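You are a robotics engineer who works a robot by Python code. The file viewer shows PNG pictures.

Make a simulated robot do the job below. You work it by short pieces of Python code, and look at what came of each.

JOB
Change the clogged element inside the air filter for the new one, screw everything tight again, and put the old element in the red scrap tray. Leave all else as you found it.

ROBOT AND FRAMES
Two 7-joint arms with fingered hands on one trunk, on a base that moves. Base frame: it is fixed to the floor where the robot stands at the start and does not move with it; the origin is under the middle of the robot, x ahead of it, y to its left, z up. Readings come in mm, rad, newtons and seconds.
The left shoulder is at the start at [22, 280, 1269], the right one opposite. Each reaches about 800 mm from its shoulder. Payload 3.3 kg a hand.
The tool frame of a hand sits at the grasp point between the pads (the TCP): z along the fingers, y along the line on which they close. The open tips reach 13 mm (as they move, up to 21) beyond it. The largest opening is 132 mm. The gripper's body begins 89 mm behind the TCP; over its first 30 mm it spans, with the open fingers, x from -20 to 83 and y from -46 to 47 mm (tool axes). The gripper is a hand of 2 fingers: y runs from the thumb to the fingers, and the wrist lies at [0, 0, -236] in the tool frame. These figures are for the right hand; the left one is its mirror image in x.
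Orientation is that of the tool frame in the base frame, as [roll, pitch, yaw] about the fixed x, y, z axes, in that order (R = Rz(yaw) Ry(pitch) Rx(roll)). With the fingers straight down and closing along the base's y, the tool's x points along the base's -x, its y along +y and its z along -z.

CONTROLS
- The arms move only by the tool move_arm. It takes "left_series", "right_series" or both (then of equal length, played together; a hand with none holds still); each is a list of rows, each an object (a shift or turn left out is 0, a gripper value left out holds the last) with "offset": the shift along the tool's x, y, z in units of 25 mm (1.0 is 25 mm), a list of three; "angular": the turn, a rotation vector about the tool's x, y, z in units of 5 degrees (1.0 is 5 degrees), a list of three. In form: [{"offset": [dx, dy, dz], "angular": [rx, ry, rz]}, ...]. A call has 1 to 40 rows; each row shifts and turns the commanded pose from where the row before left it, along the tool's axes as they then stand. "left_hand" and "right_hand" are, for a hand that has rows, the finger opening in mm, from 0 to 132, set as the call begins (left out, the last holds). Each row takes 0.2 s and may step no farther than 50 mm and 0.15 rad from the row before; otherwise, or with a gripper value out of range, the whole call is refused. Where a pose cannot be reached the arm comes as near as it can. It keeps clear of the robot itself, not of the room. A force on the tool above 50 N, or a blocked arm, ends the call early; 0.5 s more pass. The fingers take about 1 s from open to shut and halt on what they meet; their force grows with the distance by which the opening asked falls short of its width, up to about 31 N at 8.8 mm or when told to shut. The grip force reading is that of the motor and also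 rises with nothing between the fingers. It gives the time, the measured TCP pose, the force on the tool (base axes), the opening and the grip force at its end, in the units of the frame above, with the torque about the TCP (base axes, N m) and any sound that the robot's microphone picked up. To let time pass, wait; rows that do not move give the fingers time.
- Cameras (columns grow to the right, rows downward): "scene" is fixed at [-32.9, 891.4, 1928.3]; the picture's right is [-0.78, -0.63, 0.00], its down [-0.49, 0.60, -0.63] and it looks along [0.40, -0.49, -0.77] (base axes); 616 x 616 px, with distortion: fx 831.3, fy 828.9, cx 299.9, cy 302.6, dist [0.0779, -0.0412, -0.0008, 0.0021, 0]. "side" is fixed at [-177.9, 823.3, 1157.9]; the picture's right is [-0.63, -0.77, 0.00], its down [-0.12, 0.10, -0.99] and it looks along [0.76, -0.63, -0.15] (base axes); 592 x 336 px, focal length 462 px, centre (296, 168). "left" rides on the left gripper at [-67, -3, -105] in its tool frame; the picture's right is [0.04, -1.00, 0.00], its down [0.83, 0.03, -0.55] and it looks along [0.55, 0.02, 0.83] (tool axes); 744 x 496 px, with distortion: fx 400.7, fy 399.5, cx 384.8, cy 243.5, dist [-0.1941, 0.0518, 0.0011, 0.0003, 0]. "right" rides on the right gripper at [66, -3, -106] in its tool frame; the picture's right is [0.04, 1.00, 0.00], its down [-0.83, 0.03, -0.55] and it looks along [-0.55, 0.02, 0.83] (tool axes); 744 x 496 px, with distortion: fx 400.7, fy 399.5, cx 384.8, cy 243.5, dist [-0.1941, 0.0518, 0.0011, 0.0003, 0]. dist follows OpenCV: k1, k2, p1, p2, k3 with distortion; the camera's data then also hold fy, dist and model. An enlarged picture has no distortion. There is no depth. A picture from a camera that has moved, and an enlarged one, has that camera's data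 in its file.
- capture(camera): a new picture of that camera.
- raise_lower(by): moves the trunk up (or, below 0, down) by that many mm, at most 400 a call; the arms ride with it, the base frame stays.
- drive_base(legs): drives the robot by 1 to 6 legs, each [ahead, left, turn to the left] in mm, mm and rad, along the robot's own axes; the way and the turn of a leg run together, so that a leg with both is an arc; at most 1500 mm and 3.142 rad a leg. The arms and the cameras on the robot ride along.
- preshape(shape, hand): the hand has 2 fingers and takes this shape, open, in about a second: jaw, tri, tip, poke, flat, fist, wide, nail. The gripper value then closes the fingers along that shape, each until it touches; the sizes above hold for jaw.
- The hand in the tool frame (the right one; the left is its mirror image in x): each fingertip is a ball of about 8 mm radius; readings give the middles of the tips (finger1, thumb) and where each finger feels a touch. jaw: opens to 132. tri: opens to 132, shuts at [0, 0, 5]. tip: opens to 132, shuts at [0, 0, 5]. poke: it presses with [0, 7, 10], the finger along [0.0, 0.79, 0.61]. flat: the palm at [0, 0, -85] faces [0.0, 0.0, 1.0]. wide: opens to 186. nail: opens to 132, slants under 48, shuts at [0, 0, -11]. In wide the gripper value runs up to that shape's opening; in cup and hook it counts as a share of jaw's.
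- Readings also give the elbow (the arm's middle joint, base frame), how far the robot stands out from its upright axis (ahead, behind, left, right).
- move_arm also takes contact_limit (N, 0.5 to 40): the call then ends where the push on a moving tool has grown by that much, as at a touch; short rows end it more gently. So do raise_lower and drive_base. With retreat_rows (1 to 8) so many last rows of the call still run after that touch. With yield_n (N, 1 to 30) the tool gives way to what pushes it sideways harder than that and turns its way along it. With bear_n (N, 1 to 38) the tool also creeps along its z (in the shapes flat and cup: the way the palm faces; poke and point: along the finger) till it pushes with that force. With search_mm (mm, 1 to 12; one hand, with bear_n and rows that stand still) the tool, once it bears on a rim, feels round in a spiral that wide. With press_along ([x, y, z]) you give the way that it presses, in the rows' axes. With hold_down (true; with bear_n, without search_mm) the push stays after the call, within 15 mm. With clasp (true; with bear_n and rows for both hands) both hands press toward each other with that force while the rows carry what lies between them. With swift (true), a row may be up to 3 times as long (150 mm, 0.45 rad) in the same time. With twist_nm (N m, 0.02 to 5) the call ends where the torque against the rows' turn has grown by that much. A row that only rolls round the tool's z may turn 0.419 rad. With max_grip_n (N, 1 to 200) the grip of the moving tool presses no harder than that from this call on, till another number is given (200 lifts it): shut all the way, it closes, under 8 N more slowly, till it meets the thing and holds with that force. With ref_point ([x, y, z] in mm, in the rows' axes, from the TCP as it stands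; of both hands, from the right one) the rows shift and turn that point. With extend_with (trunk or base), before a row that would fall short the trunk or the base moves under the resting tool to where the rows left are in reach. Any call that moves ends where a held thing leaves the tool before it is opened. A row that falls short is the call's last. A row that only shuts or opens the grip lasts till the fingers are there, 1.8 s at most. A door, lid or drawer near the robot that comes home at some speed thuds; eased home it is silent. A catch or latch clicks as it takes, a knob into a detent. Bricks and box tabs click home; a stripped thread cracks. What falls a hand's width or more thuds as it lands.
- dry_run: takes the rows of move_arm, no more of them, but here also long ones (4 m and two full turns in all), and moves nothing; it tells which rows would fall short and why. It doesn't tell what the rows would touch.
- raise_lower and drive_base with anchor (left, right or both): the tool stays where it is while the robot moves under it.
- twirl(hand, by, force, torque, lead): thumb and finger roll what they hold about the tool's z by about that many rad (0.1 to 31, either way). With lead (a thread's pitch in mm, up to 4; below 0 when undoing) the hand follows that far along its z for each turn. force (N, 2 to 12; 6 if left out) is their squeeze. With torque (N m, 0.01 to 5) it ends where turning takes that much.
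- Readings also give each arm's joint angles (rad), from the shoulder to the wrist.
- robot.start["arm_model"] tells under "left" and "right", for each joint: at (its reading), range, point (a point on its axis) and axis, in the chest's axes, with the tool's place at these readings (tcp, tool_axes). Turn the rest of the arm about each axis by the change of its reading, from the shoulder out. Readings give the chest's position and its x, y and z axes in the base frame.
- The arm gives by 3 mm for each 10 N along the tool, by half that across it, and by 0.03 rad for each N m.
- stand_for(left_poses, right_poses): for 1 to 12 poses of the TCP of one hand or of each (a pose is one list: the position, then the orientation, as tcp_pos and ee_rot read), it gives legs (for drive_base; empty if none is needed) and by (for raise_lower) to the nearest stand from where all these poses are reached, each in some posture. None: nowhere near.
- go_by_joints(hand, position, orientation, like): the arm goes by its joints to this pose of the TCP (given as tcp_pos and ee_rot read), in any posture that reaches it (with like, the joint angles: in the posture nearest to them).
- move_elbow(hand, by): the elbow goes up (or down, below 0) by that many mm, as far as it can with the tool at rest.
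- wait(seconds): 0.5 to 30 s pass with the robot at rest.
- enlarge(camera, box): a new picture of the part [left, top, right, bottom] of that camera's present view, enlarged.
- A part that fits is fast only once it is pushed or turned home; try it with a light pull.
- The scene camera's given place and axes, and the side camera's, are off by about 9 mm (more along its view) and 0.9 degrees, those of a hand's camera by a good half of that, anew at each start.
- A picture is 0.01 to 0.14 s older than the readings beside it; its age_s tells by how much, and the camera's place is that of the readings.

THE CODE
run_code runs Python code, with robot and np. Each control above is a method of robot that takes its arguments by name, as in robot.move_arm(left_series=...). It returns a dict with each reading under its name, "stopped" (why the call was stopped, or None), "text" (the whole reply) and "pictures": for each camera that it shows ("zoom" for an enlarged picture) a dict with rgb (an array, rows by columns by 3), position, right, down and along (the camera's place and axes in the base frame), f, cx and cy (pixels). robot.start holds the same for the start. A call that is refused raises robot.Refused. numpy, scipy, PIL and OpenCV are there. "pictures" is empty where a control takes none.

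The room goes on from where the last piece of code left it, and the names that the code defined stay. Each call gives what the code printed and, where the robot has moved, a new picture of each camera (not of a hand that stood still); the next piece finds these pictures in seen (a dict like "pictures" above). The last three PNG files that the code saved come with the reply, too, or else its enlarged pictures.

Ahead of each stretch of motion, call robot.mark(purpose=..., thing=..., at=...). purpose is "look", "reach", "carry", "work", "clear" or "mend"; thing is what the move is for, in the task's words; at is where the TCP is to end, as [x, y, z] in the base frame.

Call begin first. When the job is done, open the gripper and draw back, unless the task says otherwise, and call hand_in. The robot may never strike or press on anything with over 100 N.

Request:
begin()

```text
The code runs in /workdir/runs/start0.
time: 0.0
left_tcp_pos: [312.2, 419.0, 1113.9]
left_ee_rot: [-3.141, -0.001, -3.141]
left_force: [-0.9, 0.6, -0.2]
left_ft_torque: [0.02, -0.01, 0.02]
left_opening: 131.5
left_gripper_force: 0.1
left_shape: jaw
left_fingertips: [[0.7, 74.9, 4.2], [0.0, -75.3, 4.7]]
left_joint angles: [-0.281, 2.335, 0.351, 2.053, -1.15, 0.607, -2.271]
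left_elbow: [108.2, 485.3, 1459.2]
right_tcp_pos: [284.6, 2.0, 1166.1]
right_ee_rot: [-3.139, 0.0, -3.141]
right_force: [0.3, 0.0, 0.1]
right_ft_torque: [0.01, 0.02, 0.01]
right_opening: 131.7
right_gripper_force: 0.0
right_shape: jaw
right_fingertips: [[0.2, 74.3, 5.1], [1.0, -74.1, 5.1]]
right_joint angles: [2.311, -0.148, -1.573, 1.564, -1.443, 0.719, 1.759]
right_elbow: [232.8, -208.2, 1456.9]
trunk travel left (down, up): [-550.0, 211.0]
robot x, y, heading: [-0.1, -1.3, 0.002]
stands out: [403.0, 280.0, 563.0, 337.0]
chest position: [5.3, 3.3, 1268.0]
chest axes: [[0.9999, 0.0, -0.0134], [0.0, 1.0, -0.002], [0.0134, 0.002, 0.9999]]
at 0 s; pictures: scene, right, left, side
```

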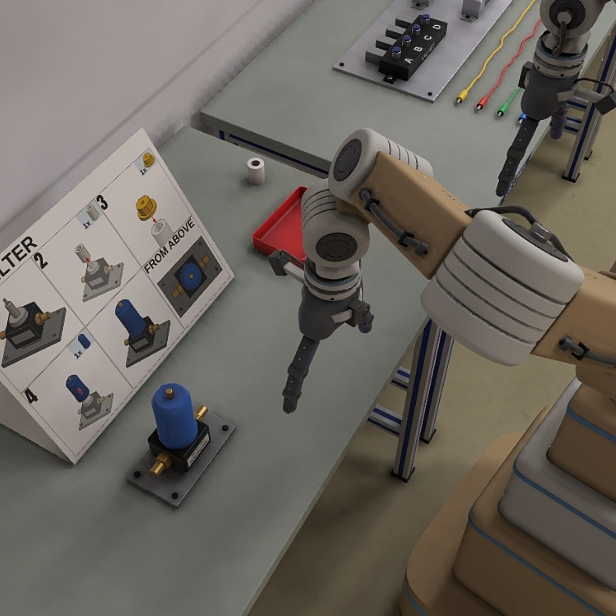

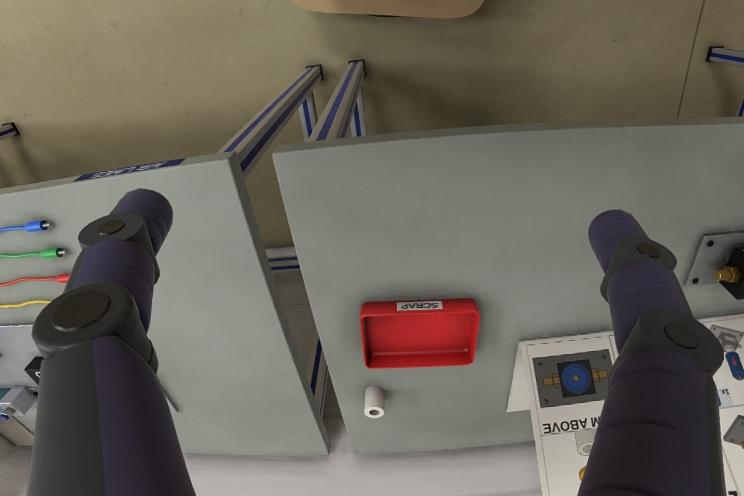

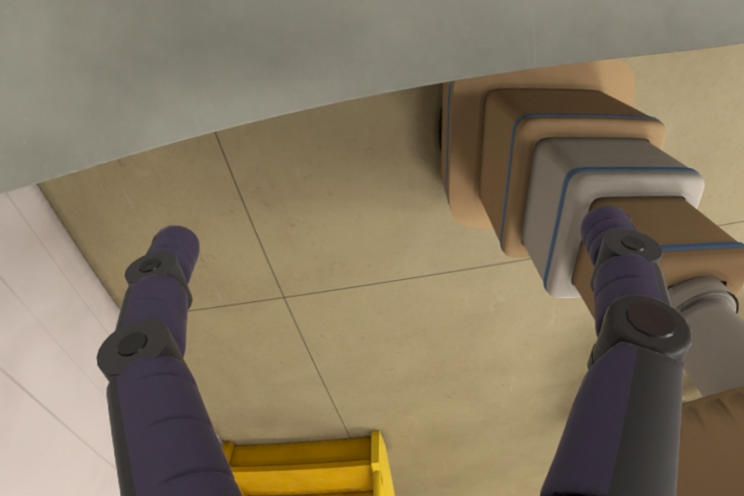

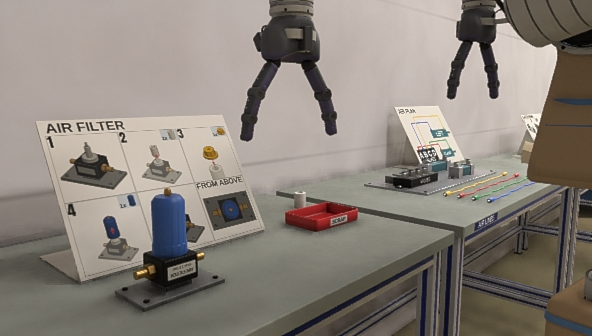

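```python
import numpy as np
from PIL import Image
def save(p,name):
    Image.fromarray(p['rgb']).save(name)
print(robot.start.keys())
for k,p in robot.start['pictures'].items():
    print(k,{a:b for a,b in p.items() if a!='rgb'})
r=robot.enlarge(camera='side',box=[30,105,270,290]); save(r['pictures']['zoom'],'z1.png')
r=robot.enlarge(camera='scene',box=[0,120,240,470]); save(r['pictures']['zoom'],'z2.png')
r=robot.enlarge(camera='scene',box=[110,370,250,510]); save(r['pictures']['zoom'],'z3.png')
print({a:b for a,b in r['pictures']['zoom'].items() if a!='rgb'})
print(robot.start['arm_model'])
```

```text
dict_keys(['stopped', 'text', 'time', 'left_tcp_pos', 'left_ee_rot', 'left_force', 'left_ft_torque', 'left_opening', 'left_gripper_force', 'left_shape', 'left_fingertips', 'left_joint angles', 'left_elbow', 'right_tcp_pos', 'right_ee_rot', 'right_force', 'right_ft_torque', 'right_opening', 'right_gripper_force', 'right_shape', 'right_fingertips', 'right_joint angles', 'right_elbow', 'trunk travel left (down, up)', 'robot x, y, heading', 'stands out', 'chest position', 'chest axes', 'pictures', 'arm_model'])
scene {'position': array([ -32.9,  891.4, 1928.3]), 'right': array([-0.7764, -0.6303,  0.    ]), 'down': array([-0.4881,  0.6012, -0.6328]), 'along': array([ 0.3988, -0.4913, -0.7743]), 'f': 831.3, 'cx': 299.9, 'cy': 302.6, 'fy': 828.9, 'dist': array([ 0.0779, -0.0412, -0.0008,  0.0021,  0.    ]), 'model': 'radial', 'age_s': 0.114}
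right {'position': array([ 2.1640e+02, -1.0000e+00,  1.2729e+03]), 'right': array([-0.0427,  0.9991, -0.0012]), 'down': array([0.8332, 0.0363, 0.5519]), 'along': array([ 0.5514,  0.0225, -0.8339]), 'f': 400.7, 'cx': 384.8, 'cy': 243.5, 'fy': 399.5, 'dist': array([-0.1941,  0.0518,  0.0011,  0.0003,  0.    ]), 'model': 'radial', 'age_s': 0.025}
left {'position': array([ 378.3,  415.7, 1219.9]), 'right': array([-3.940e-02, -9.992e-01,  4.000e-04]), 'down': array([-0.8326,  0.0331,  0.5528]), 'along': array([-0.5524,  0.0214, -0.8332]), 'f': 400.7, 'cx': 384.8, 'cy': 243.5, 'fy': 399.5, 'dist': array([-0.1941,  0.0518,  0.0011,  0.0003,  0.    ]), 'model': 'radial', 'age_s': 0.048}
side {'position': array([-177.9,  823.3, 1157.9]), 'right': array([-0.6335, -0.7738,  0.    ]), 'down': array([-0.1176,  0.0963, -0.9884]), 'along': array([ 0.7648, -0.6261, -0.1519]), 'f': 461.6, 'cx': 296.0, 'cy': 168.0, 'age_s': 0.098}
{'position': array([ -32.9,  891.4, 1928.3]), 'right': array([-0.7764, -0.6303,  0.    ]), 'down': array([-0.4881,  0.6012, -0.6328]), 'along': array([ 0.3988, -0.4913, -0.7743]), 'f': 3665.1, 'cx': 835.2, 'cy': -297.4, 'age_s': 0.114}
{'left': {'at': [-0.28082, 2.33438, 0.35151, 2.05338, -1.1493, 0.60668, -2.27155], 'range': [[-1.15192, 2.96706], [-0.40143, 2.56563], [-2.56563, 2.56563], [0.03491, 2.51327], [-1.46608, 1.46608], [-2.00713, 2.00713], [-3.00197, 3.00197]], 'point': [[16.4, 211.6, 1.4], [16.4, 277.6, 1.5], [33.0, 340.6, 59.7], [99.1, 480.8, 195.0], [269.5, 387.8, 146.9], [301.3, 414.0, 89.3], [302.1, 414.2, 34.3]], 'axis': [[0.0, -1.0, -0.002], [0.9616, 0.0006, -0.2745], [-0.1898, -0.721, -0.6664], [0.145, 0.6508, -0.7453], [-0.6187, -0.5282, -0.5815], [-0.6452, 0.764, -0.0074], [-0.0154, -0.0033, 0.9999]], 'slides': [False, False, False, False, False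, False, False], 'tcp': [304.9, 414.8, -147.0], 'tool_axes': [[-0.9999, -0.0007, -0.0154], [-0.0007, 1.0, 0.0033], [0.0154, 0.0033, -0.9999]]}, 'right': {'at': [2.31151, -0.14818, -1.57289, 1.56399, -1.44269, 0.71908, 1.75964], 'range': [[-1.15192, 2.96706], [-0.40143, 2.56563], [-2.56563, 2.56563], [0.03491, 2.51327], [-1.46608, 1.46608], [-2.00713, 2.00713], [-3.00197, 3.00197]], 'point': [[16.4, -216.7, 0.5], [16.4, -282.8, 0.3], [80.0, -270.0, 58.9], [225.3, -212.2, 192.6], [225.7, -12.1, 192.8], [272.3, -3.2, 140.2], [273.1, -3.1, 85.3]], 'axis': [[0.0, -1.0, -0.002], [0.6769, 0.0015, -0.736], [0.728, 0.1464, 0.6698], [-0.6772, 0.0005, 0.7358], [0.7287, 0.1396, 0.6705], [-0.1881, 0.9822, -0.0002], [0.0154, 0.0028, -0.9999]], 'slides': [False, False, False, False, False, False, False], 'tcp': [275.9, -2.6, -96.1], 'tool_axes': [[-0.9999, -0.0002, -0.0154], [-0.0003, 1.0, 0.0028], [0.0154, 0.0028, -0.9999]]}}
at 0 s; pictures: z1.png, z2.png, z3.png
```

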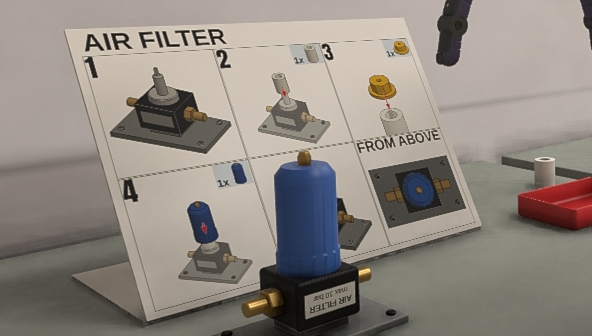

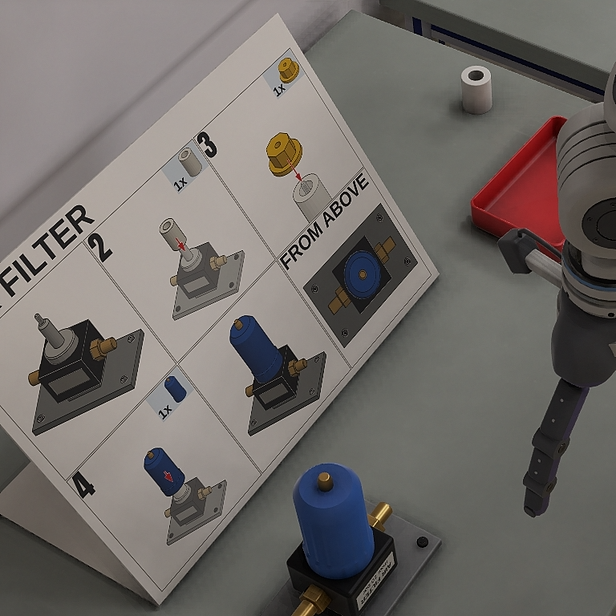

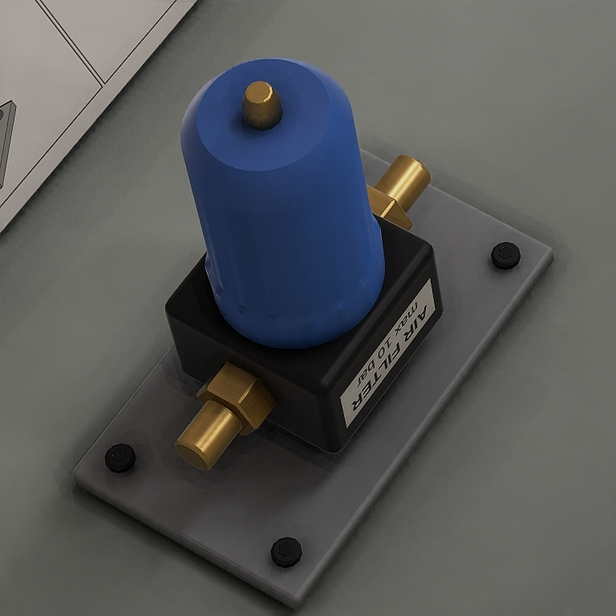

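```python
Z={}
def zoom(cam,box,name):
    r=robot.enlarge(camera=cam,box=box); p=r['pictures']['zoom']; save(p,name+'.png'); Z[name]=p; return p
zoom('scene',[60,180,190,310],'a');zoom('scene',[0,270,110,380],'b');zoom('side',[110,180,240,315],'c')
```

```text
at 0 s; pictures: a.png, b.png, c.png
```

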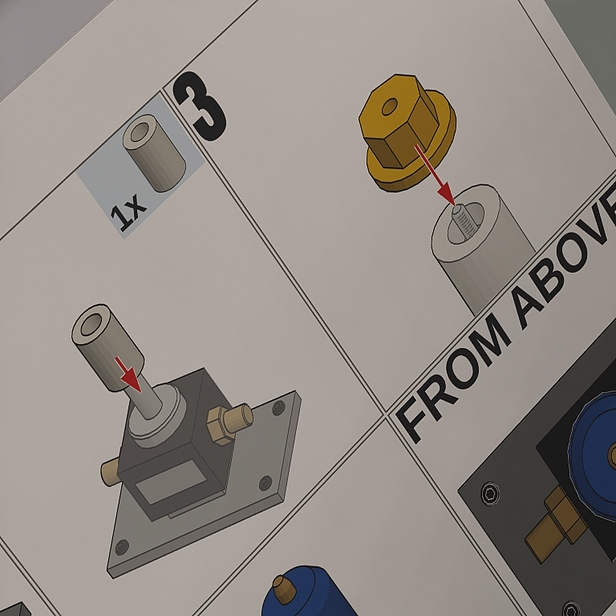

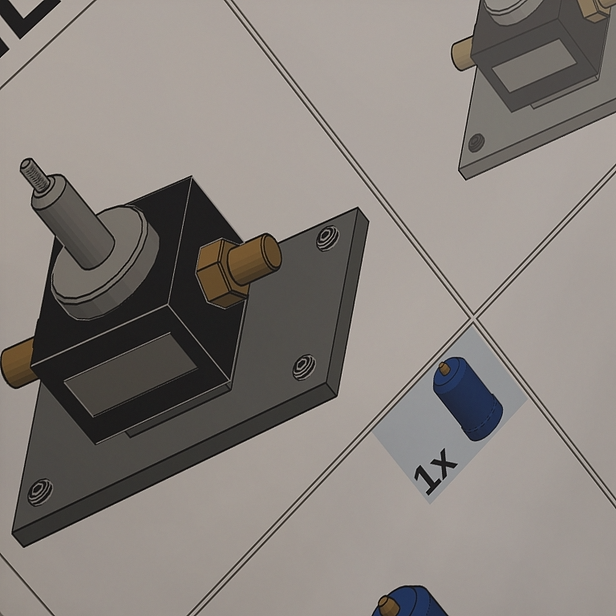

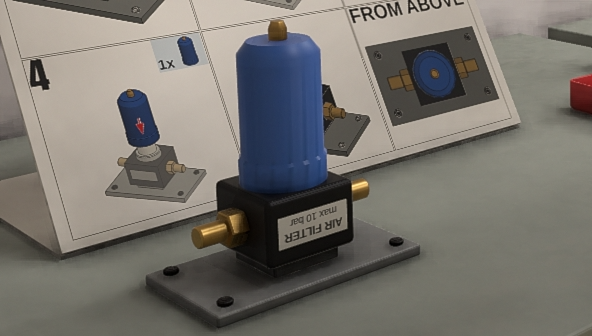

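```python
zoom('scene',[215,140,335,260],'d');zoom('side',[275,180,375,240],'e');zoom('right',[330,280,510,430],'f')
```

```text
at 0 s; pictures: d.png, e.png, f.png
```

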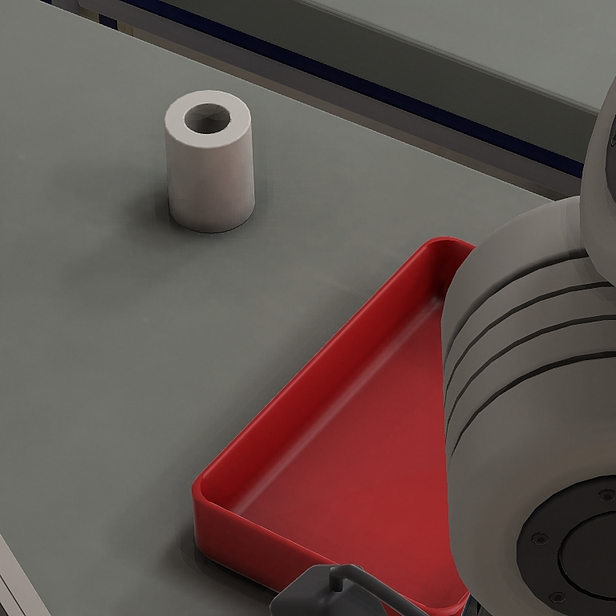

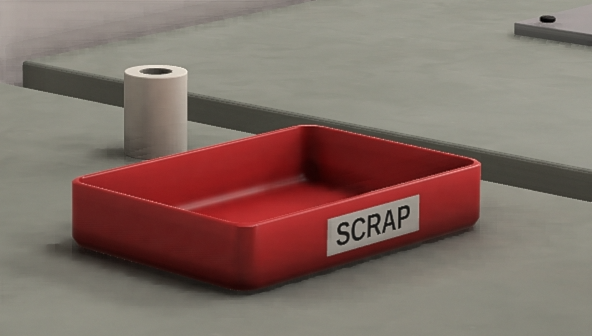

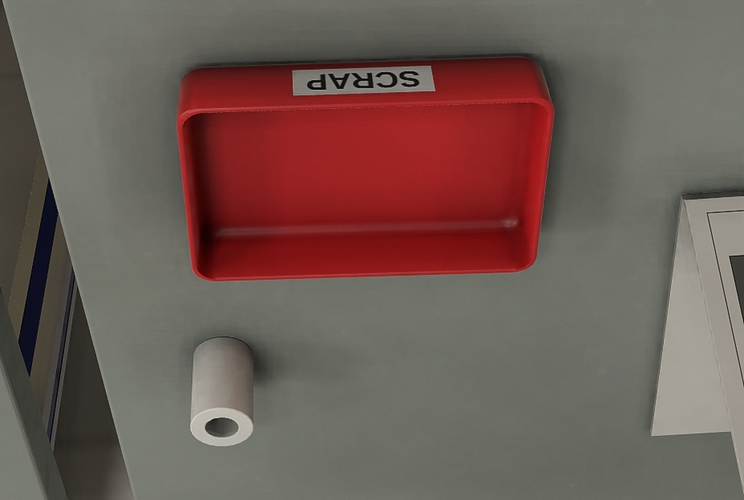

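```python
import cv2
def ray(p,u,v):
    f=p['f'];fy=p.get('fy',f)
    if 'dist' in p and p['dist'] is not None:
        K=np.array([[f,0,p['cx']],[0,fy,p['cy']],[0,0,1]])
        x,y=cv2.undistortPointsIter(np.array([[[u,v]]],float),K,np.array(p['dist'],float),None,None,(3,100,1e-10))[0,0]
    else: x=(u-p['cx'])/f;y=(v-p['cy'])/fy
    d=np.array(p['along'])+x*np.array(p['right'])+y*np.array(p['down'])
    return np.array(p['position'],float),d/np.linalg.norm(d)
def tri(*obs):
    A=np.zeros((3,3));b=np.zeros(3);rs=[ray(*o) for o in obs]
    for o,d in rs:
        M=np.eye(3)-np.outer(d,d);A+=M;b+=M@o
    X=np.linalg.solve(A,b)
    return X.round(1),[round(float(np.linalg.norm(np.cross(X-o,d))),1) for o,d in rs]
def onz(p,u,v,z):
    o,d=ray(p,u,v);return (o+d*(z-o[2])/d[2]).round(1)
def proj(p,X):
    X=np.array(X,float)-p['position'];x=X@p['right'];y=X@p['down'];z=X@p['along'];x/=z;y/=z
    if 'dist' in p:
        k1,k2,p1,p2,k3=p['dist'];r2=x*x+y*y;s=1+k1*r2+k2*r2*r2+k3*r2**3
        x,y=x*s+2*p1*x*y+p2*(r2+2*x*x),y*s+p1*(r2+2*y*y)+2*p2*x*y
    return np.array([p['cx']+p['f']*x,p['cy']+p.get('fy',p['f'])*y]).round(1)
zoom('scene',[110,370,250,510],'g')
zoom('right',[660,210,744,310],'h')
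print('el top',tri((Z['d'],208,118),(Z['e'],156,70),(Z['f'],222,427)))
print('el top',tri((Z['d'],208,118),(Z['f'],222,427)))
print('el top',tri((Z['d'],208,118),(Z['e'],156,70)))
print('bowl nip',tri((Z['g'],258,92),(Z['c'],277,21)))
print('bowl top',tri((Z['g'],263,116),(Z['c'],278,39)))
for a,b in [((120,456),(171,269)),((286,550),(225,300)),((506,254),(396,240))]:
    print('screw',tri((Z['g'],*a),(Z['c'],*b)))
print('plate corner',tri((Z['g'],297,607),(Z['c'],218,327)))
print('tray',tri((Z['d'],195,490),(Z['e'],75,180),(Z['f'],535,268)))
print('tray',tri((Z['d'],437,238),(Z['e'],308,126),(Z['f'],197,277)))
print('tray',tri((Z['e'],245,227),(Z['f'],551,103)))
print('tray',tri((Z['e'],478,162),(Z['f'],182,116)))
```

```text
el top (array([790.5,  12.8, 892.3]), [12.2, 3.4, 10.5])
el top (array([790.8,  11.2, 890. ]), [11.2, 11.2])
el top (array([770.6,  32.3, 900.5]), [0.3, 0.3])
bowl nip (array([ 472.8,  539.4, 1022. ]), [1.5, 1.5])
bowl top (array([ 471.7,  540. , 1011.1]), [1.2, 1.2])
screw (array([490.9, 606.6, 875.7]), [0.1, 0.1])
screw (array([427. , 597.7, 876.4]), [0.9, 0.9])
screw (array([446.4, 476.5, 875.1]), [2.1, 2.1])
plate corner (array([414.5, 607. , 867.8]), [0.9, 0.9])
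tray (array([675.8, 154.5, 881.9]), [9.9, 2.6, 8.3])
tray (array([695.1,  -2.3, 877.5]), [12.0, 4.5, 9.4])
tray (array([582.6, 142.1, 880.1]), [0.2, 0.2])
tray (array([601.1, -16.5, 877.9]), [1.6, 1.6])
at 0 s; pictures: g.png, h.png
```

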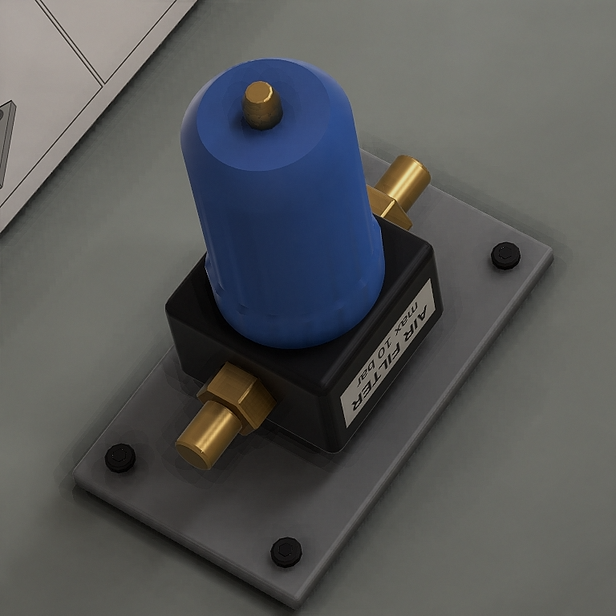

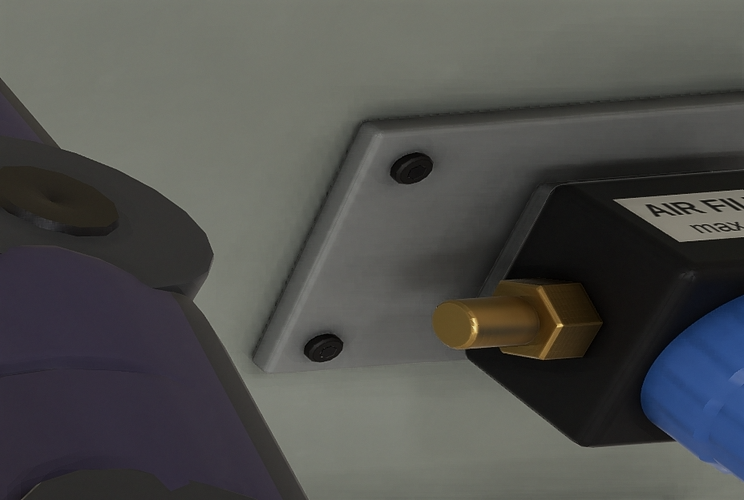

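```python
zoom('side',[225,90,355,164],'i');zoom('side',[430,60,520,111],'j');zoom('scene',[260,350,330,420],'k')
S=robot.start['pictures']
for nm,X in [('L+',[312.2,419+75,1109.4]),('L-',[312.2,419-75,1109.4]),('R+',[284.6,76.3,1161]),('R-',[284.6,-72,1161])]:
    print(nm,proj(Z['i'],X),proj(Z['j'],X),proj(Z['k'],X),proj(S['scene'],X))
R=S['right']
for uv in [(273,150),(500,127),(740,118),(355,455),(530,443),(303,5),(400,15),(470,15),(357,65),(313,70)]:
    print(uv,onz(R,*uv,860),onz(R,*uv,300),onz(R,*uv,0))
for uv in [(247,615),(424,320),(75,463),(235,277),(190,126)]:
    print('scene',uv,onz(S['scene'],*uv,865))
pi=np.pi
print(robot.stand_for(left_poses=[[472,540,1000,pi,0,pi],[472,540,1100,pi,0,pi],[472,540,940,pi,0,pi]]))
print(robot.stand_for(right_poses=[[780,20,880,pi,0,pi]]))
print(robot.stand_for(left_poses=[[780,20,880,pi,0,pi]]))
print(robot.stand_for(right_poses=[[640,70,880,pi,0,pi]]))
print(robot.stand_for(right_poses=[[472,540,950,pi,0,pi]],left_poses=[[472,540,950,pi,0,pi]]))
```

```text
L+ [124.9 206.7] [-1168.6   497. ] [219.2 419.8] [284.9 397.7]
L- [508.7 182.6] [-612.6  462.2] [ 892.5 -272.9] [361.5 319.1]
R+ [1050.9   23.9] [172.7 232.2] [ 2093.2 -1457.5] [499.6 183.8]
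R- [1240.1   24.7] [446.9 233.3] [ 2559.1 -1939.8] [554.1 128. ]
(273, 150) [ 371.5 -117.5  860. ] [ 582.  -275.6  300. ] [ 694.7 -360.3    0. ]
(500, 127) [334.8 126.4 860. ] [495.4 299.1 300. ] [581.5 391.6   0. ]
(740, 118) [292.5 421.  860. ] [395.7 993.3 300. ] [ 451.  1299.8    0. ]
(355, 455) [1020.4  -29.3  860. ] [2110.9  -67.7  300. ] [2695.   -88.2    0. ]
(530, 443) [973.1 332.1 860. ] [1999.3  783.9  300. ] [2549.  1025.9    0. ]
(303, 5) [222.9 -78.3 860. ] [ 231.7 -183.2  300. ] [ 236.4 -239.4    0. ]
(400, 15) [229.9  13.3 860. ] [248.2  32.8 300. ] [258.   43.2   0. ]
(470, 15) [225.3  79.7 860. ] [237.3 189.1 300. ] [243.8 247.7   0. ]
(357, 65) [279.1 -26.3 860. ] [364.2 -60.6 300. ] [409.8 -79.    0. ]
(313, 70) [285.  -70.1 860. ] [ 378.  -163.8  300. ] [ 427.9 -214.1    0. ]
scene (247, 615) [246.6 652.7 865. ]
scene (424, 320) [335.6 118.4 865. ]
scene (75, 463) [576.8 646.8 865. ]
scene (235, 277) [635.5 242.4 865. ]
scene (190, 126) [971.4   1.5 865. ]
{'stopped': None, 'text': 'legs: [[75.0, 75.0, 0.0]]\nby: 0.0', 'legs': [[75.0, 75.0, 0.0]], 'by': 0.0, 'pictures': {}}
{'stopped': None, 'text': 'legs: [[225.0, 225.0, 0.0], [0.0, 0.0, 0.262]]\nby: -200.0', 'legs': [[225.0, 225.0, 0.0], [0.0, 0.0, 0.262]], 'by': -200.0, 'pictures': {}}
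{'stopped': None, 'text': 'legs: [[75.0, -75.0, 0.0], [0.0, 0.0, -1.047]]\nby: -100.0', 'legs': [[75.0, -75.0, 0.0], [0.0, 0.0, -1.047]], 'by': -100.0, 'pictures': {}}
{'stopped': None, 'text': 'legs: [[150.0, 150.0, 0.0], [0.0, 0.0, 0.262]]\nby: -100.0', 'legs': [[150.0, 150.0, 0.0], [0.0, 0.0, 0.262]], 'by': -100.0, 'pictures': {}}
{'stopped': None, 'text': 'legs: None\nby: None', 'legs': None, 'by': None, 'pictures': {}}
at 0 s; pictures: scene, side, i.png, j.png, k.png
```

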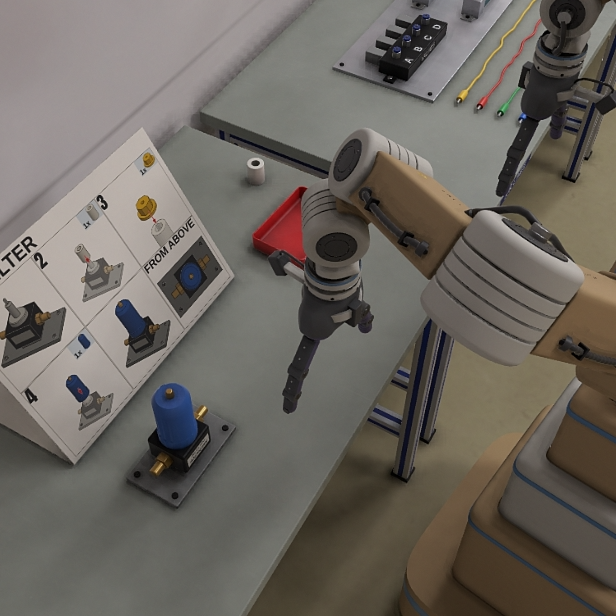

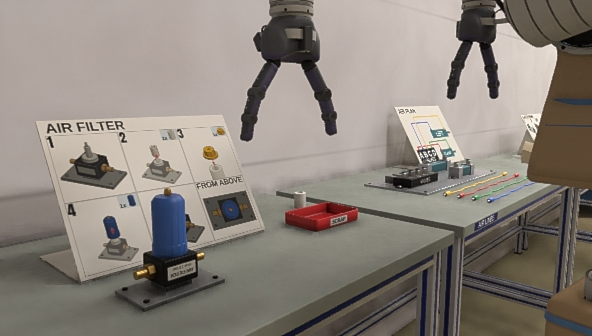

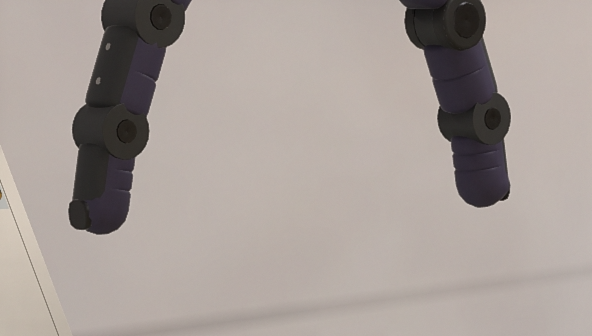

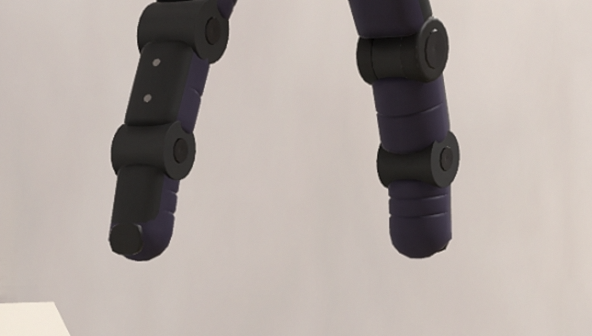

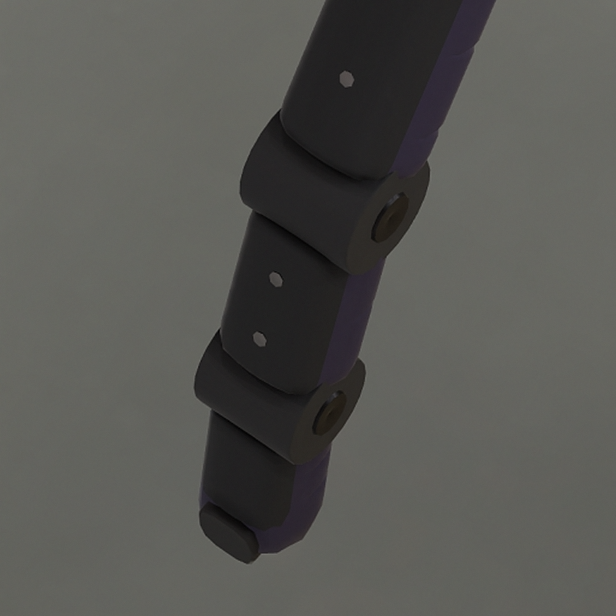

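```python
from scipy.optimize import least_squares
from scipy.spatial.transform import Rotation as Rot
zoom('scene',[480,150,540,210],'l')
zoom('scene',[320,0,560,130],'m');zoom('side',[355,150,545,215],'n')
```

```text
at 0 s; pictures: l.png, m.png, n.png
```

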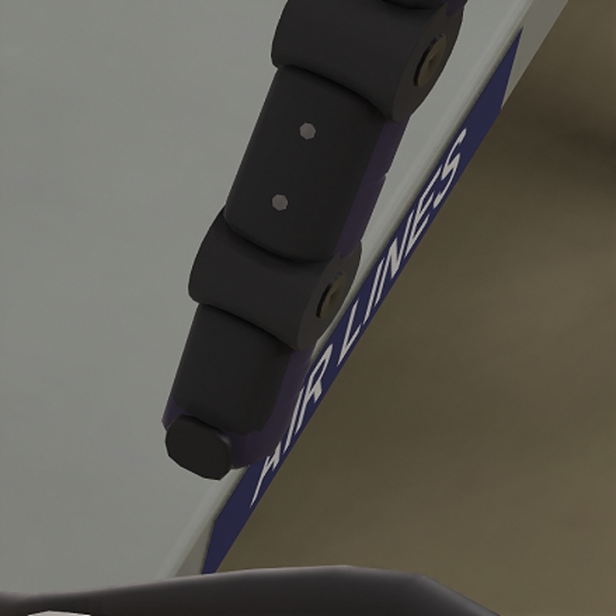

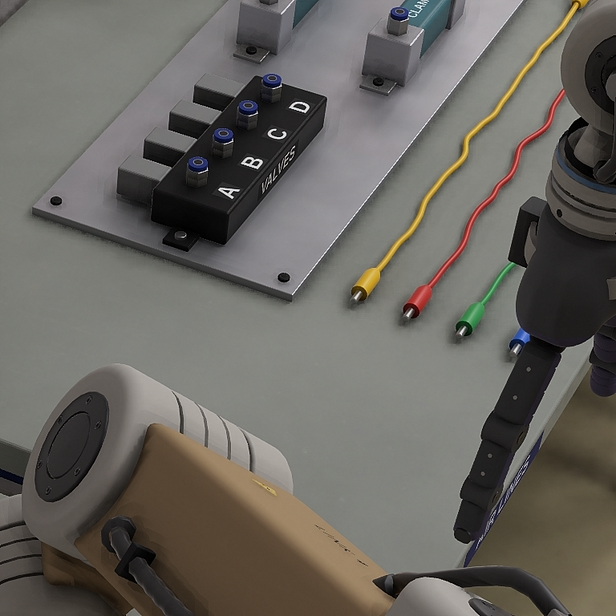

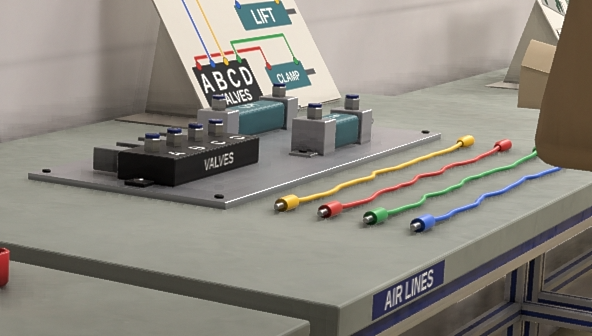

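```python
zoom('right',[0,200,120,280],'o')
def corr(p,c):
    # c: 6-vector in the camera's own axes (shift mm, rotvec rad)
    q=dict(p);M=np.stack([p['right'],p['down'],p['along']],1)
    U,_,Vt=np.linalg.svd(M);M=U@Vt
    q['position']=np.array(p['position'],float)+M@c[:3]
    M=M@Rot.from_rotvec(c[3:6]).as_matrix()
    q['right'],q['down'],q['along']=M.T
    return q
def projf(p,X):
    X=np.array(X,float)-p['position'];x=X@p['right'];y=X@p['down'];z=X@p['along'];x/=z;y/=z
    if 'dist' in p:
        k1,k2,p1,p2,k3=p['dist'];r2=x*x+y*y;s=1+k1*r2+k2*r2*r2+k3*r2**3
        x,y=x*s+2*p1*x*y+p2*(r2+2*x*x),y*s+p1*(r2+2*y*y)+2*p2*x*y
    return np.array([p['cx']+p['f']*x,p['cy']+p.get('fy',p['f'])*y])
CAM={'a':'scene','b':'scene','c':'side','d':'scene','e':'side','f':'right','g':'scene','h':'right','i':'side','j':'side','k':'scene','l':'scene','m':'scene','n':'side','o':'right'}
OBS={
'el':[('d',208,118,2),('e',156,70,2),('f',222,427,2)],
'nip':[('g',258,92,2),('c',277,21,2)],
'btop':[('g',263,116,2),('c',278,39,3)],
's1':[('g',120,456,2),('c',171,269,1.5)],
's2':[('g',286,550,2),('c',225,300,1.5)],
's3':[('g',506,254,2),('c',396,240,1.5),('h',412,168,3)],
't1':[('d',197,488,5),('e',76,180,5),('f',535,268,4)],
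't2':[('d',437,238,5),('e',308,126,5),('f',197,277,4)],
't3':[('e',245,227,6),('f',551,103,4)],
't4':[('e',478,162,6),('f',182,116,4)],
'L+':[('i',103,208,3),('k',268,500,8)],
'L-':[('i',481,181,3)],
'R+':[('j',141,232,3),('l',232,412,8)],
'R-':[('j',420,229,3)],
'p1':[('m',56,201,1),('n',46,171,1)],
'p2':[('m',284,277,1),('n',219,196,1)],
'vA':[('m',198,163,1),('n',152,134,1.5)],
'vD':[('m',272,80,1),('n',217,120,1.5)],
}
KNOWN={'L+':([311.5,493.9,1109.7],1.5),'L-':([312.2,343.7,1109.2],1.5),'R+':([284.4,76.3,1161.1],1.5),'R-':([283.6,-72.1,1160.8],1.5)}
cams=['scene','side','right','left']
PRI={'scene':(6,0.010),'side':(6,0.010),'right':(3.2,0.0055),'left':(3.2,0.0055)}
def BA(extra=None,verbose=True):
    names=list(OBS)
    X0=[]
    for n in names:
        if n in KNOWN:X0+=list(KNOWN[n][0])
        else:X0+=list(tri(*[(Z[o[0]],o[1],o[2]) for o in OBS[n]])[0])
    def res(x,show=False):
        C={c:x[6*i:6*i+6] for i,c in enumerate(cams)};r=[]
        for c in cams:r+=list(C[c][:3]/PRI[c][0])+list(C[c][3:]/PRI[c][1])
        P={n:x[24+3*i:27+3*i] for i,n in enumerate(names)}
        Q={}
        for n in names:
            for (im,u,v,s) in OBS[n]:
                if im not in Q:Q[im]=corr(Z[im],C[CAM[im]])
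                e=projf(Q[im],P[n])-[u,v];r+=list(e/s)
                if show and np.abs(e/s).max()>1.5:print('  res',n,im,e.round(1))
            if n in KNOWN:r+=list((P[n]-KNOWN[n][0])/np.array(KNOWN[n][1]))
        if extra:r+=list(extra(P,C))
        return np.array(r)
    x0=np.r_[np.zeros(24),X0]
    sc=np.r_[np.tile([1,1,1,.002,.002,.002],4),np.ones(len(X0))]
    o=least_squares(res,x0,x_scale=sc)
    cov=np.linalg.inv(o.jac.T@o.jac);sd=np.sqrt(np.diag(cov))
    C={c:o.x[6*i:6*i+6] for i,c in enumerate(cams)};P={n:o.x[24+3*i:27+3*i] for i,n in enumerate(names)}
    if verbose:
        res(o.x,True);print('cost',o.cost)
        for c in cams:print(c,C[c][:3].round(1),np.degrees(C[c][3:]).round(2))
        for i,n in enumerate(names):print(n,P[n].round(1),sd[24+3*i:27+3*i].round(1))
    return C,P
def ex(P,C):
    return [(P['s1'][2]-P['s2'][2])/.3,(P['s3'][2]-P['s2'][2])/.3,(P['nip'][0]-P['btop'][0])/.3,(P['nip'][1]-P['btop'][1])/.3,
            (P['t1'][2]-P['t2'][2])/1,(P['t1'][2]-P['t3'][2])/1,(P['t1'][2]-P['t4'][2])/1,(P['p1'][2]-P['p2'][2])/.3]+list(((P['s1']+P['s3'])/2-P['btop'])[:2]/.5)
C,P=BA(ex)
```

```text
cost 10.928056027748724
scene [-5.9  1.1  1.3] [0.64 0.1  0.6 ]
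side [ 9.5  1.5 -4.9] [ 0.12 -0.17  0.23]
right [0.8 0.  4.5] [0.25 0.   0.16]
left [0. 0. 0.] [-0. -0.  0.]
el [793.4   6.7 894.1] [4.1 3.3 3.3]
nip [ 489.2  528.3 1018.3] [2.3 1.8 2. ]
btop [ 489.2  528.3 1005.8] [2.3 1.8 2.2]
s1 [513.  595.  864.5] [2.6 1.9 2.5]
s2 [447.9 585.7 864.5] [2.5 1.9 2.4]
s3 [465.5 461.6 864.5] [2.2 1.8 2.4]
t1 [679.8 147.6 881.9] [3.4 2.7 2.8]
t2 [695.5  -6.8 881.4] [3.7 3.3 2.9]
t3 [576.6 139.9 881.9] [3.2 2.7 2.9]
t4 [591.6 -15.7 881.7] [3.4 3.3 2.9]
L+ [ 311.1  493.6 1109.5] [1.2 1.2 1.1]
L- [ 312.8  344.3 1109.8] [1.3 1.3 1. ]
R+ [ 284.    75.8 1161. ] [1.1 1.3 1. ]
R- [ 283.6  -72.1 1161.5] [1.2 1.4 1.1]
p1 [ 883.9 -386.2  859.7] [5.7 6.1 4. ]
p2 [ 674.7 -415.7  859.7] [4.6 6.  3.9]
vA [ 782.5 -442.8  908.3] [5.5 6.7 4.3]
vD [ 803.7 -587.6  906.8] [6.1 8.1 4.6]
at 0 s; pictures: o.png
```

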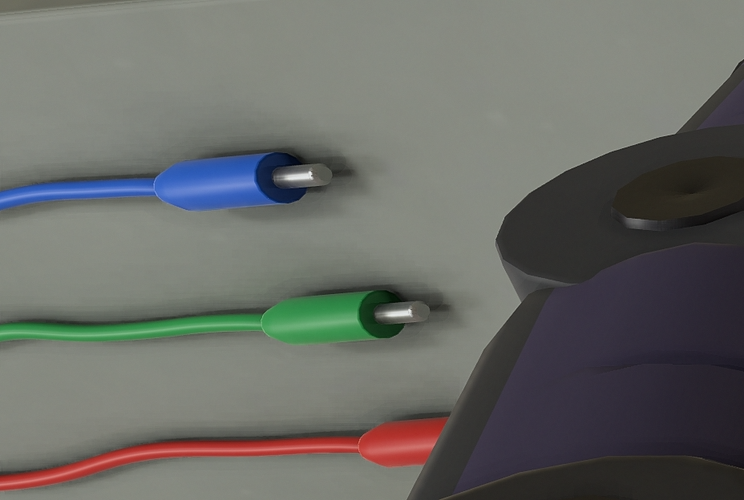

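```python
def cz(n):return corr(Z[n],C[CAM[n]])
def depth(p,X):return (np.array(X)-p['position'])@p['along']
def onaxis(p,u,v,xy):
    o,d=ray(p,u,v);t=((np.array(xy)-o[:2])@d[:2])/(d[:2]@d[:2]);X=o+t*d
    return round(X[2],1),round(float(np.cross(d[:2]/np.linalg.norm(d[:2]),np.array(xy)-o[:2])),1)
c=cz('c');ax=P['btop'][:2]
for uv in [(236,60),(321,55),(238,150),(324,150),(238,178),(328,172),(277,19),(277,39)]:print(uv,onaxis(c,*uv,ax))
print('body top',[onz(cz('g'),u,v,z) for z in (910,915,920) for u,v in [(166,306),(322,394),(434,246)]])
print('body corner',tri((cz('g'),324,392),(c,268,203)),tri((cz('g'),433,247),(c,351,179)),tri((cz('g'),167,306),(c,218,182)))
e=cz('e');
for uv in [(124,70),(188,70),(124,152),(188,152),(139,70),(173,70)]:print(uv,onaxis(e,*uv,P['el'][:2]))
for uv in [(164,120),(252,118),(184,119),(231,118)]:print(uv,onz(cz('d'),*uv,P['el'][2]))
print('base el',onz(cz('f'),223,337,853))
Rr=corr(S['right'],C['right']);Sc=corr(S['scene'],C['scene']);Sd=corr(S['side'],C['side'])
for uv in [(273,153),(500,131),(740,121),(355,455),(530,443)]:print(uv,onz(Rr,*uv,853))
for uv in [(247,615),(424,320),(75,463),(235,277),(190,126)]:print('scene',uv,onz(Sc,*uv,853))
print('board top',tri((Sc,142,128),(Sd,221,115)))
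print('leg',onz(Sc,402,476,0),onz(Sc,430,441,0),onz(Rr,357,65,0),onz(Rr,313,70,0),onz(Rr,716,55,0))
print('base front',[onz(Rr,*uv,z) for uv in [(303,5),(400,15),(470,15)] for z in (150,300)])
```

```text
(236, 60) (np.float64(995.1), -25.3)
(321, 55) (np.float64(994.8), 26.4)
(238, 150) (np.float64(937.0), -26.9)
(324, 150) (np.float64(932.2), 25.8)
(238, 178) (np.float64(918.8), -27.8)
(328, 172) (np.float64(917.3), 27.8)
(277, 19) (np.float64(1019.5), 0.5)
(277, 39) (np.float64(1006.7), -0.1)
body top [array([516.7, 561.4, 910. ]), array([455.9, 553.5, 910. ]), array([464.8, 492.1, 910. ]), array([514., 563., 915.]), array([453.5, 555.1, 915. ]), array([462.4, 494.1, 915. ]), array([511.3, 564.7, 920. ]), array([451.1, 556.8, 920. ]), array([459.9, 496.1, 920. ])]
body corner (array([453.4, 554.3, 915.1]), [0.0, 0.0]) (array([462.6, 494.5, 914.6]), [0.1, 0.1]) (array([514.3, 562.1, 913.7]), [0.4, 0.4])
(124, 70) (np.float64(894.3), -16.0)
(188, 70) (np.float64(894.2), 16.1)
(124, 152) (np.float64(852.1), -16.3)
(188, 152) (np.float64(852.0), 16.1)
(139, 70) (np.float64(894.2), -8.5)
(173, 70) (np.float64(894.2), 8.6)
(164, 120) [805.   17.9 894.1]
(252, 118) [780.4  -2.9 894.1]
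(184, 119) [799.6  13.  894.1]
(231, 118) [786.4   1.9 894.1]
base el [777.    5.6 853. ]
(273, 153) [ 376.4 -117.4  853. ]
(500, 131) [341.  129.2 853. ]
(740, 121) [298.2 427.7 853. ]
(355, 455) [1020.2  -29.6  853. ]
(530, 443) [974.9 332.  853. ]
scene (247, 615) [264.9 644.7 853. ]
scene (424, 320) [351.5  99.3 853. ]
scene (75, 463) [601.7 634.7 853. ]
scene (235, 277) [659.5 221.  853. ]
scene (190, 126) [1004.8  -32.4  853. ]
board top (array([ 804.9,  245.6, 1117.1]), [0.5, 0.5])
leg [416.9 -66.2   0. ] [ 416.6 -197.4   -0. ] [405.8 -76.5   0. ] [ 423.5 -211.1    0. ] [ 256.3 1098.2    0. ]
base front [array([ 231. , -208.1,  150. ]), array([ 229.4, -180.3,  300. ]), array([250.6,  40.2, 150. ]), array([246.4,  34.8, 300. ]), array([238.6, 220.1, 150. ]), array([235.9, 190.6, 300. ])]
at 0 s; pictures: none, as the robot has not moved
```

```python
zoom('left',[420,40,744,340],'p');zoom('scene',[380,330,616,616],'q');zoom('side',[440,0,592,336],'r')
```

```text
at 0 s; pictures: p.png, q.png, r.png
```

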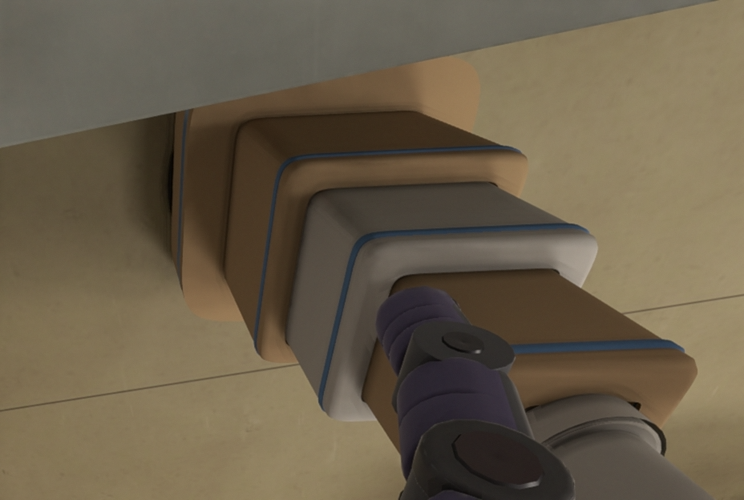

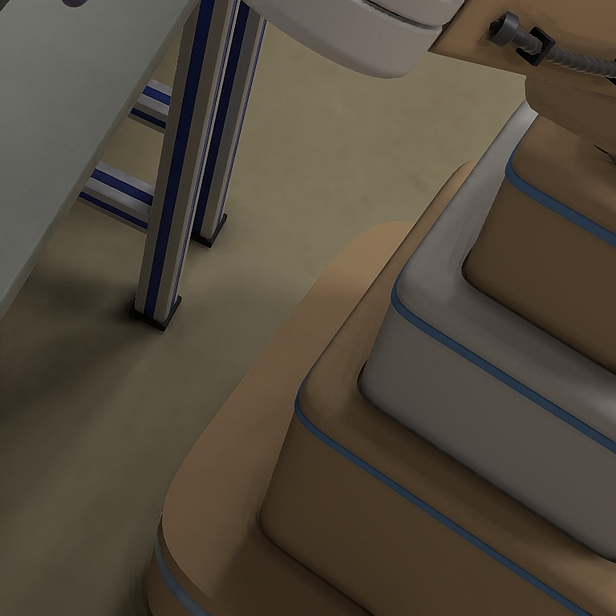

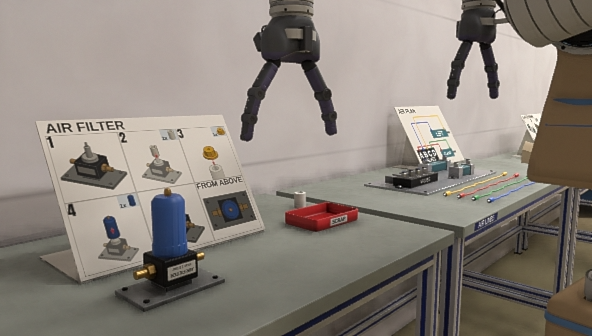

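```python
CAM.update(p='left',q='scene')
print(tri((cz('p'),287,160),(cz('q'),297,403)))
print(tri((cz('p'),362,238),(cz('q'),393,295)))
print(tri((cz('p'),243,123),(cz('q'),262,520)))
print(tri((cz('p'),400,277),(cz('q'),463,268)))
for z in (800,850,900,950):print(z,onz(cz('q'),508,172,z),onz(cz('p'),688,350,z))
AM=robot.start['arm_model']
def fk(side,q):
    m=AM[side];T=np.eye(4);pts=[]
    for i in range(7):
        a=np.array(m['axis'][i],float);a/=np.linalg.norm(a);p=np.array(m['point'][i],float)
        pts.append(T[:3,:3]@p+T[:3,3])
        Rm=Rot.from_rotvec(a*(q[i]-m['at'][i])).as_matrix();Ti=np.eye(4);Ti[:3,:3]=Rm;Ti[:3,3]=p-Rm@p
        T=T@Ti
    return T[:3,:3]@np.array(m['tcp'])+T[:3,3],T[:3,:3]@np.array(m['tool_axes']).T,pts
CH0=np.array(robot.start['chest position']);CA0=np.array(robot.start['chest axes']).T
def chest(bx,by,th,dz):
    Rz=Rot.from_euler('z',th).as_matrix()
    return Rz@CH0+[bx,by,dz],Rz@CA0
def ik(side,pos,Rm,stand,q0=None,tries=1):
    cp,cR=chest(*stand);pl=cR.T@(np.array(pos)-cp);Rl=cR.T@Rm
    rg=np.array(AM[side]['range']);best=None
    for t in range(tries):
        qi=np.array(q0 if q0 is not None else AM[side]['at']) if t==0 else np.random.uniform(rg[:,0],rg[:,1])
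        qi=np.clip(qi,rg[:,0]+.031,rg[:,1]-.031)
        def f(q):
            p,Rr_,_=fk(side,q);return np.r_[(p-pl),300*Rot.from_matrix(Rl.T@Rr_).as_rotvec(),0.3*(q-qi)]
        o=least_squares(f,qi,bounds=(rg[:,0]+.03,rg[:,1]-.03),max_nfev=60)
        e=np.linalg.norm(o.fun[:6])
        if best is None or e<best[0]:best=(e,o.x)
        if e<.5:break
    return best
def Rdown(yaw):return Rot.from_euler('xyz',[pi,0,yaw]).as_matrix()
for s in ('left','right'):
    p,Rm,pts=fk(s,robot.start[s+'_joint angles']);print(CA0@p+CH0)
    print([np.round(x) for x in pts])
```

```text
(array([164.2, 163.1, 472.7]), [1.4, 1.4])
(array([128.4, 128.9, 654. ]), [1.4, 1.4])
(array([159.8, 165.7, 228.8]), [1.6, 1.6])
(array([ 93.7,  91.5, 682.4]), [1.5, 1.5])
800 [ 94.3  73.8 800. ] [  70.2 -121.7  800. ]
850 [ 88.8 110.2 850. ] [106.9 -57.7 850. ]
900 [ 83.4 146.7 900. ] [143.6   6.3 900. ]
950 [ 77.9 183.1 950. ] [180.2  70.2 950. ]
[ 308.02064451  418.09018916 1116.09059915]
[array([ 16., 212.,   1.]), array([ 16., 278.,   2.]), array([ 33., 341.,  60.]), array([ 99., 481., 195.]), array([270., 388., 147.]), array([301., 414.,  89.]), array([302., 414.,  34.])]
[2.79924350e+02 3.84614945e-01 1.16809979e+03]
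[array([  16., -217.,    0.]), array([  16., -283.,    0.]), array([  80., -270.,   59.]), array([ 225., -212.,  192.]), array([226., -12., 193.]), array([272.,  -3., 140.]), array([273.,  -3.,  85.])]
at 0 s; pictures: none, as the robot has not moved
```

```python
L0=S['left']
print('wall',[onz(L0,*uv,0) for uv in [(40,185),(120,310)]],'yellow',[onz(L0,*uv,z) for uv in [(225,445),(380,435)] for z in (0,300)])
ta=np.radians(8.2);U=np.array([np.cos(ta),np.sin(ta)]);V=np.array([-np.sin(ta),np.cos(ta)])
F=np.array([489.2,528.3]);E=np.array([793.4,6.7]);TR=np.array([636,66.])
def sh(side,st):
    cp,cR=chest(*st);return cp+cR@np.array(AM[side]['point'][1])
for dth in (10,15,20,25):
  for vb in (290,320,350):
    th=ta+np.radians(dth);ub=356-55-(74*(np.cos(np.radians(dth))+np.sin(np.radians(dth)))+20)
    b=ub*U+vb*V;st=(b[0],b[1],th,-70)
    d=lambda s,X:round(np.linalg.norm(sh(s,st)-(np.array(X)+[0,0,181])))
    print(dth,vb,b.round(),'L',d('left',[*F,970]),d('left',[*F,1070]),'R',d('right',[*F,950]),d('right',[*F,1020]),d('right',[*TR,900]),d('right',[*E,880]))
q=np.array(AM['left']['at']);
for q4 in (0.035,0.3,0.5,0.7,1.0):
    q[3]=q4;_,_,pts=fk('left',q);print(q4,np.linalg.norm(pts[5]-pts[1]))
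```

```text
wall [array([-105.3, 1761. ,    0. ]), array([-747.5, 1674.5,    0. ])] yellow [array([-1904.9,  1505.8,     0. ]), array([-1343.4,  1237.7,   300. ]), array([-1748.3,   526.7,     0. ]), array([-1225.3,   499.4,   300. ])]
10 290 [152. 315.] L 412 412 R 529 525 394 553
10 320 [148. 345.] L 421 422 R 505 500 399 561
10 350 [143. 374.] L 433 433 R 481 476 405 570
15 290 [147. 314.] L 439 439 R 513 509 378 538
15 320 [143. 344.] L 447 448 R 489 484 383 546
15 350 [139. 374.] L 458 458 R 464 460 390 555
20 290 [143. 314.] L 464 465 R 496 491 362 523
20 320 [139. 343.] L 472 473 R 471 466 368 532
20 350 [134. 373.] L 482 482 R 446 441 376 542
25 290 [139. 313.] L 489 489 R 477 472 347 509
25 320 [135. 343.] L 496 496 R 452 447 354 519
25 350 [131. 372.] L 505 505 R 427 422 364 530
0.035 523.1031015012715
0.3 524.9086847846099
0.5 520.3570511566612
0.7 510.7678723723214
1.0 487.1839045077454
at 0 s; pictures: none, as the robot has not moved
```

```python
print('base side',[onz(cz('p'),*uv,229) for uv in [(190,120),(183,200),(183,290),(470,70)]])
def show(r,side=None):
    ks=['stopped','time','robot x, y, heading']
    for s in (['left','right'] if side is None else [side]):
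        ks+=[s+'_tcp_pos',s+'_ee_rot',s+'_force',s+'_ft_torque',s+'_opening',s+'_gripper_force',s+'_joint angles']
    for k in ks:
        if k in r:print(k,r[k])
def leg(cur,tgt):
    d=np.array(tgt[:2])-cur[:2];dth=tgt[2]-cur[2];a=cur[2]+dth/2
    v=np.array([[np.cos(a),np.sin(a)],[-np.sin(a),np.cos(a)]])@d/np.sinc(dth/2/pi)
    return [float(v[0]),float(v[1]),float(dth)]
robot.mark(purpose='reach',thing='air filter bowl',at=[489,528,970])
l=leg(np.array([0,-1.3,0.002]),[70,220,0.24]);print(l)
r=robot.drive_base(legs=[l]);print(r['text'])
```

```text
base side [array([169.1, 257.8, 229. ]), array([ 29.8, 262.6, 229. ]), array([-157.5,  253. ,  229. ]), array([ 228.2, -192.1,  229. ])]
[96.42762081871975, 211.7319710708907, 0.238]
time: 2.2
left_tcp_pos: [280.3, 705.5, 1113.2]
left_ee_rot: [-3.139, -0.003, -2.912]
left_force: [-0.4, -0.9, -0.3]
left_ft_torque: [0.01, 0.01, 0.0]
left_opening: 131.5
left_gripper_force: 0.0
left_shape: jaw
left_fingertips: [[0.7, 74.9, 4.2], [0.0, -75.3, 4.7]]
left_joint angles: [-0.283, 2.334, 0.351, 2.049, -1.148, 0.609, -2.276]
left_elbow: [65.4, 720.2, 1460.8]
right_tcp_pos: [348.5, 293.0, 1166.3]
right_ee_rot: [-3.138, -0.004, -2.911]
right_force: [-1.0, -0.5, -0.5]
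right_ft_torque: [0.0, 0.01, 0.02]
right_opening: 131.7
right_gripper_force: 0.0
right_shape: jaw
right_fingertips: [[0.2, 74.3, 5.1], [1.0, -74.1, 5.1]]
right_joint angles: [2.313, -0.152, -1.574, 1.559, -1.443, 0.723, 1.756]
right_elbow: [346.7, 73.4, 1459.4]
trunk travel left (down, up): [-550.0, 211.0]
robot x, y, heading: [71.8, 227.1, 0.233]
stands out: [404.0, 304.0, 565.0, 336.0]
chest position: [78.1, 230.0, 1266.9]
chest axes: [[0.9736, 0.2277, -0.0138], [-0.2278, 0.9737, -0.003], [0.0127, 0.006, 0.9999]]
at 2 s; pictures: scene, right, left, side
```

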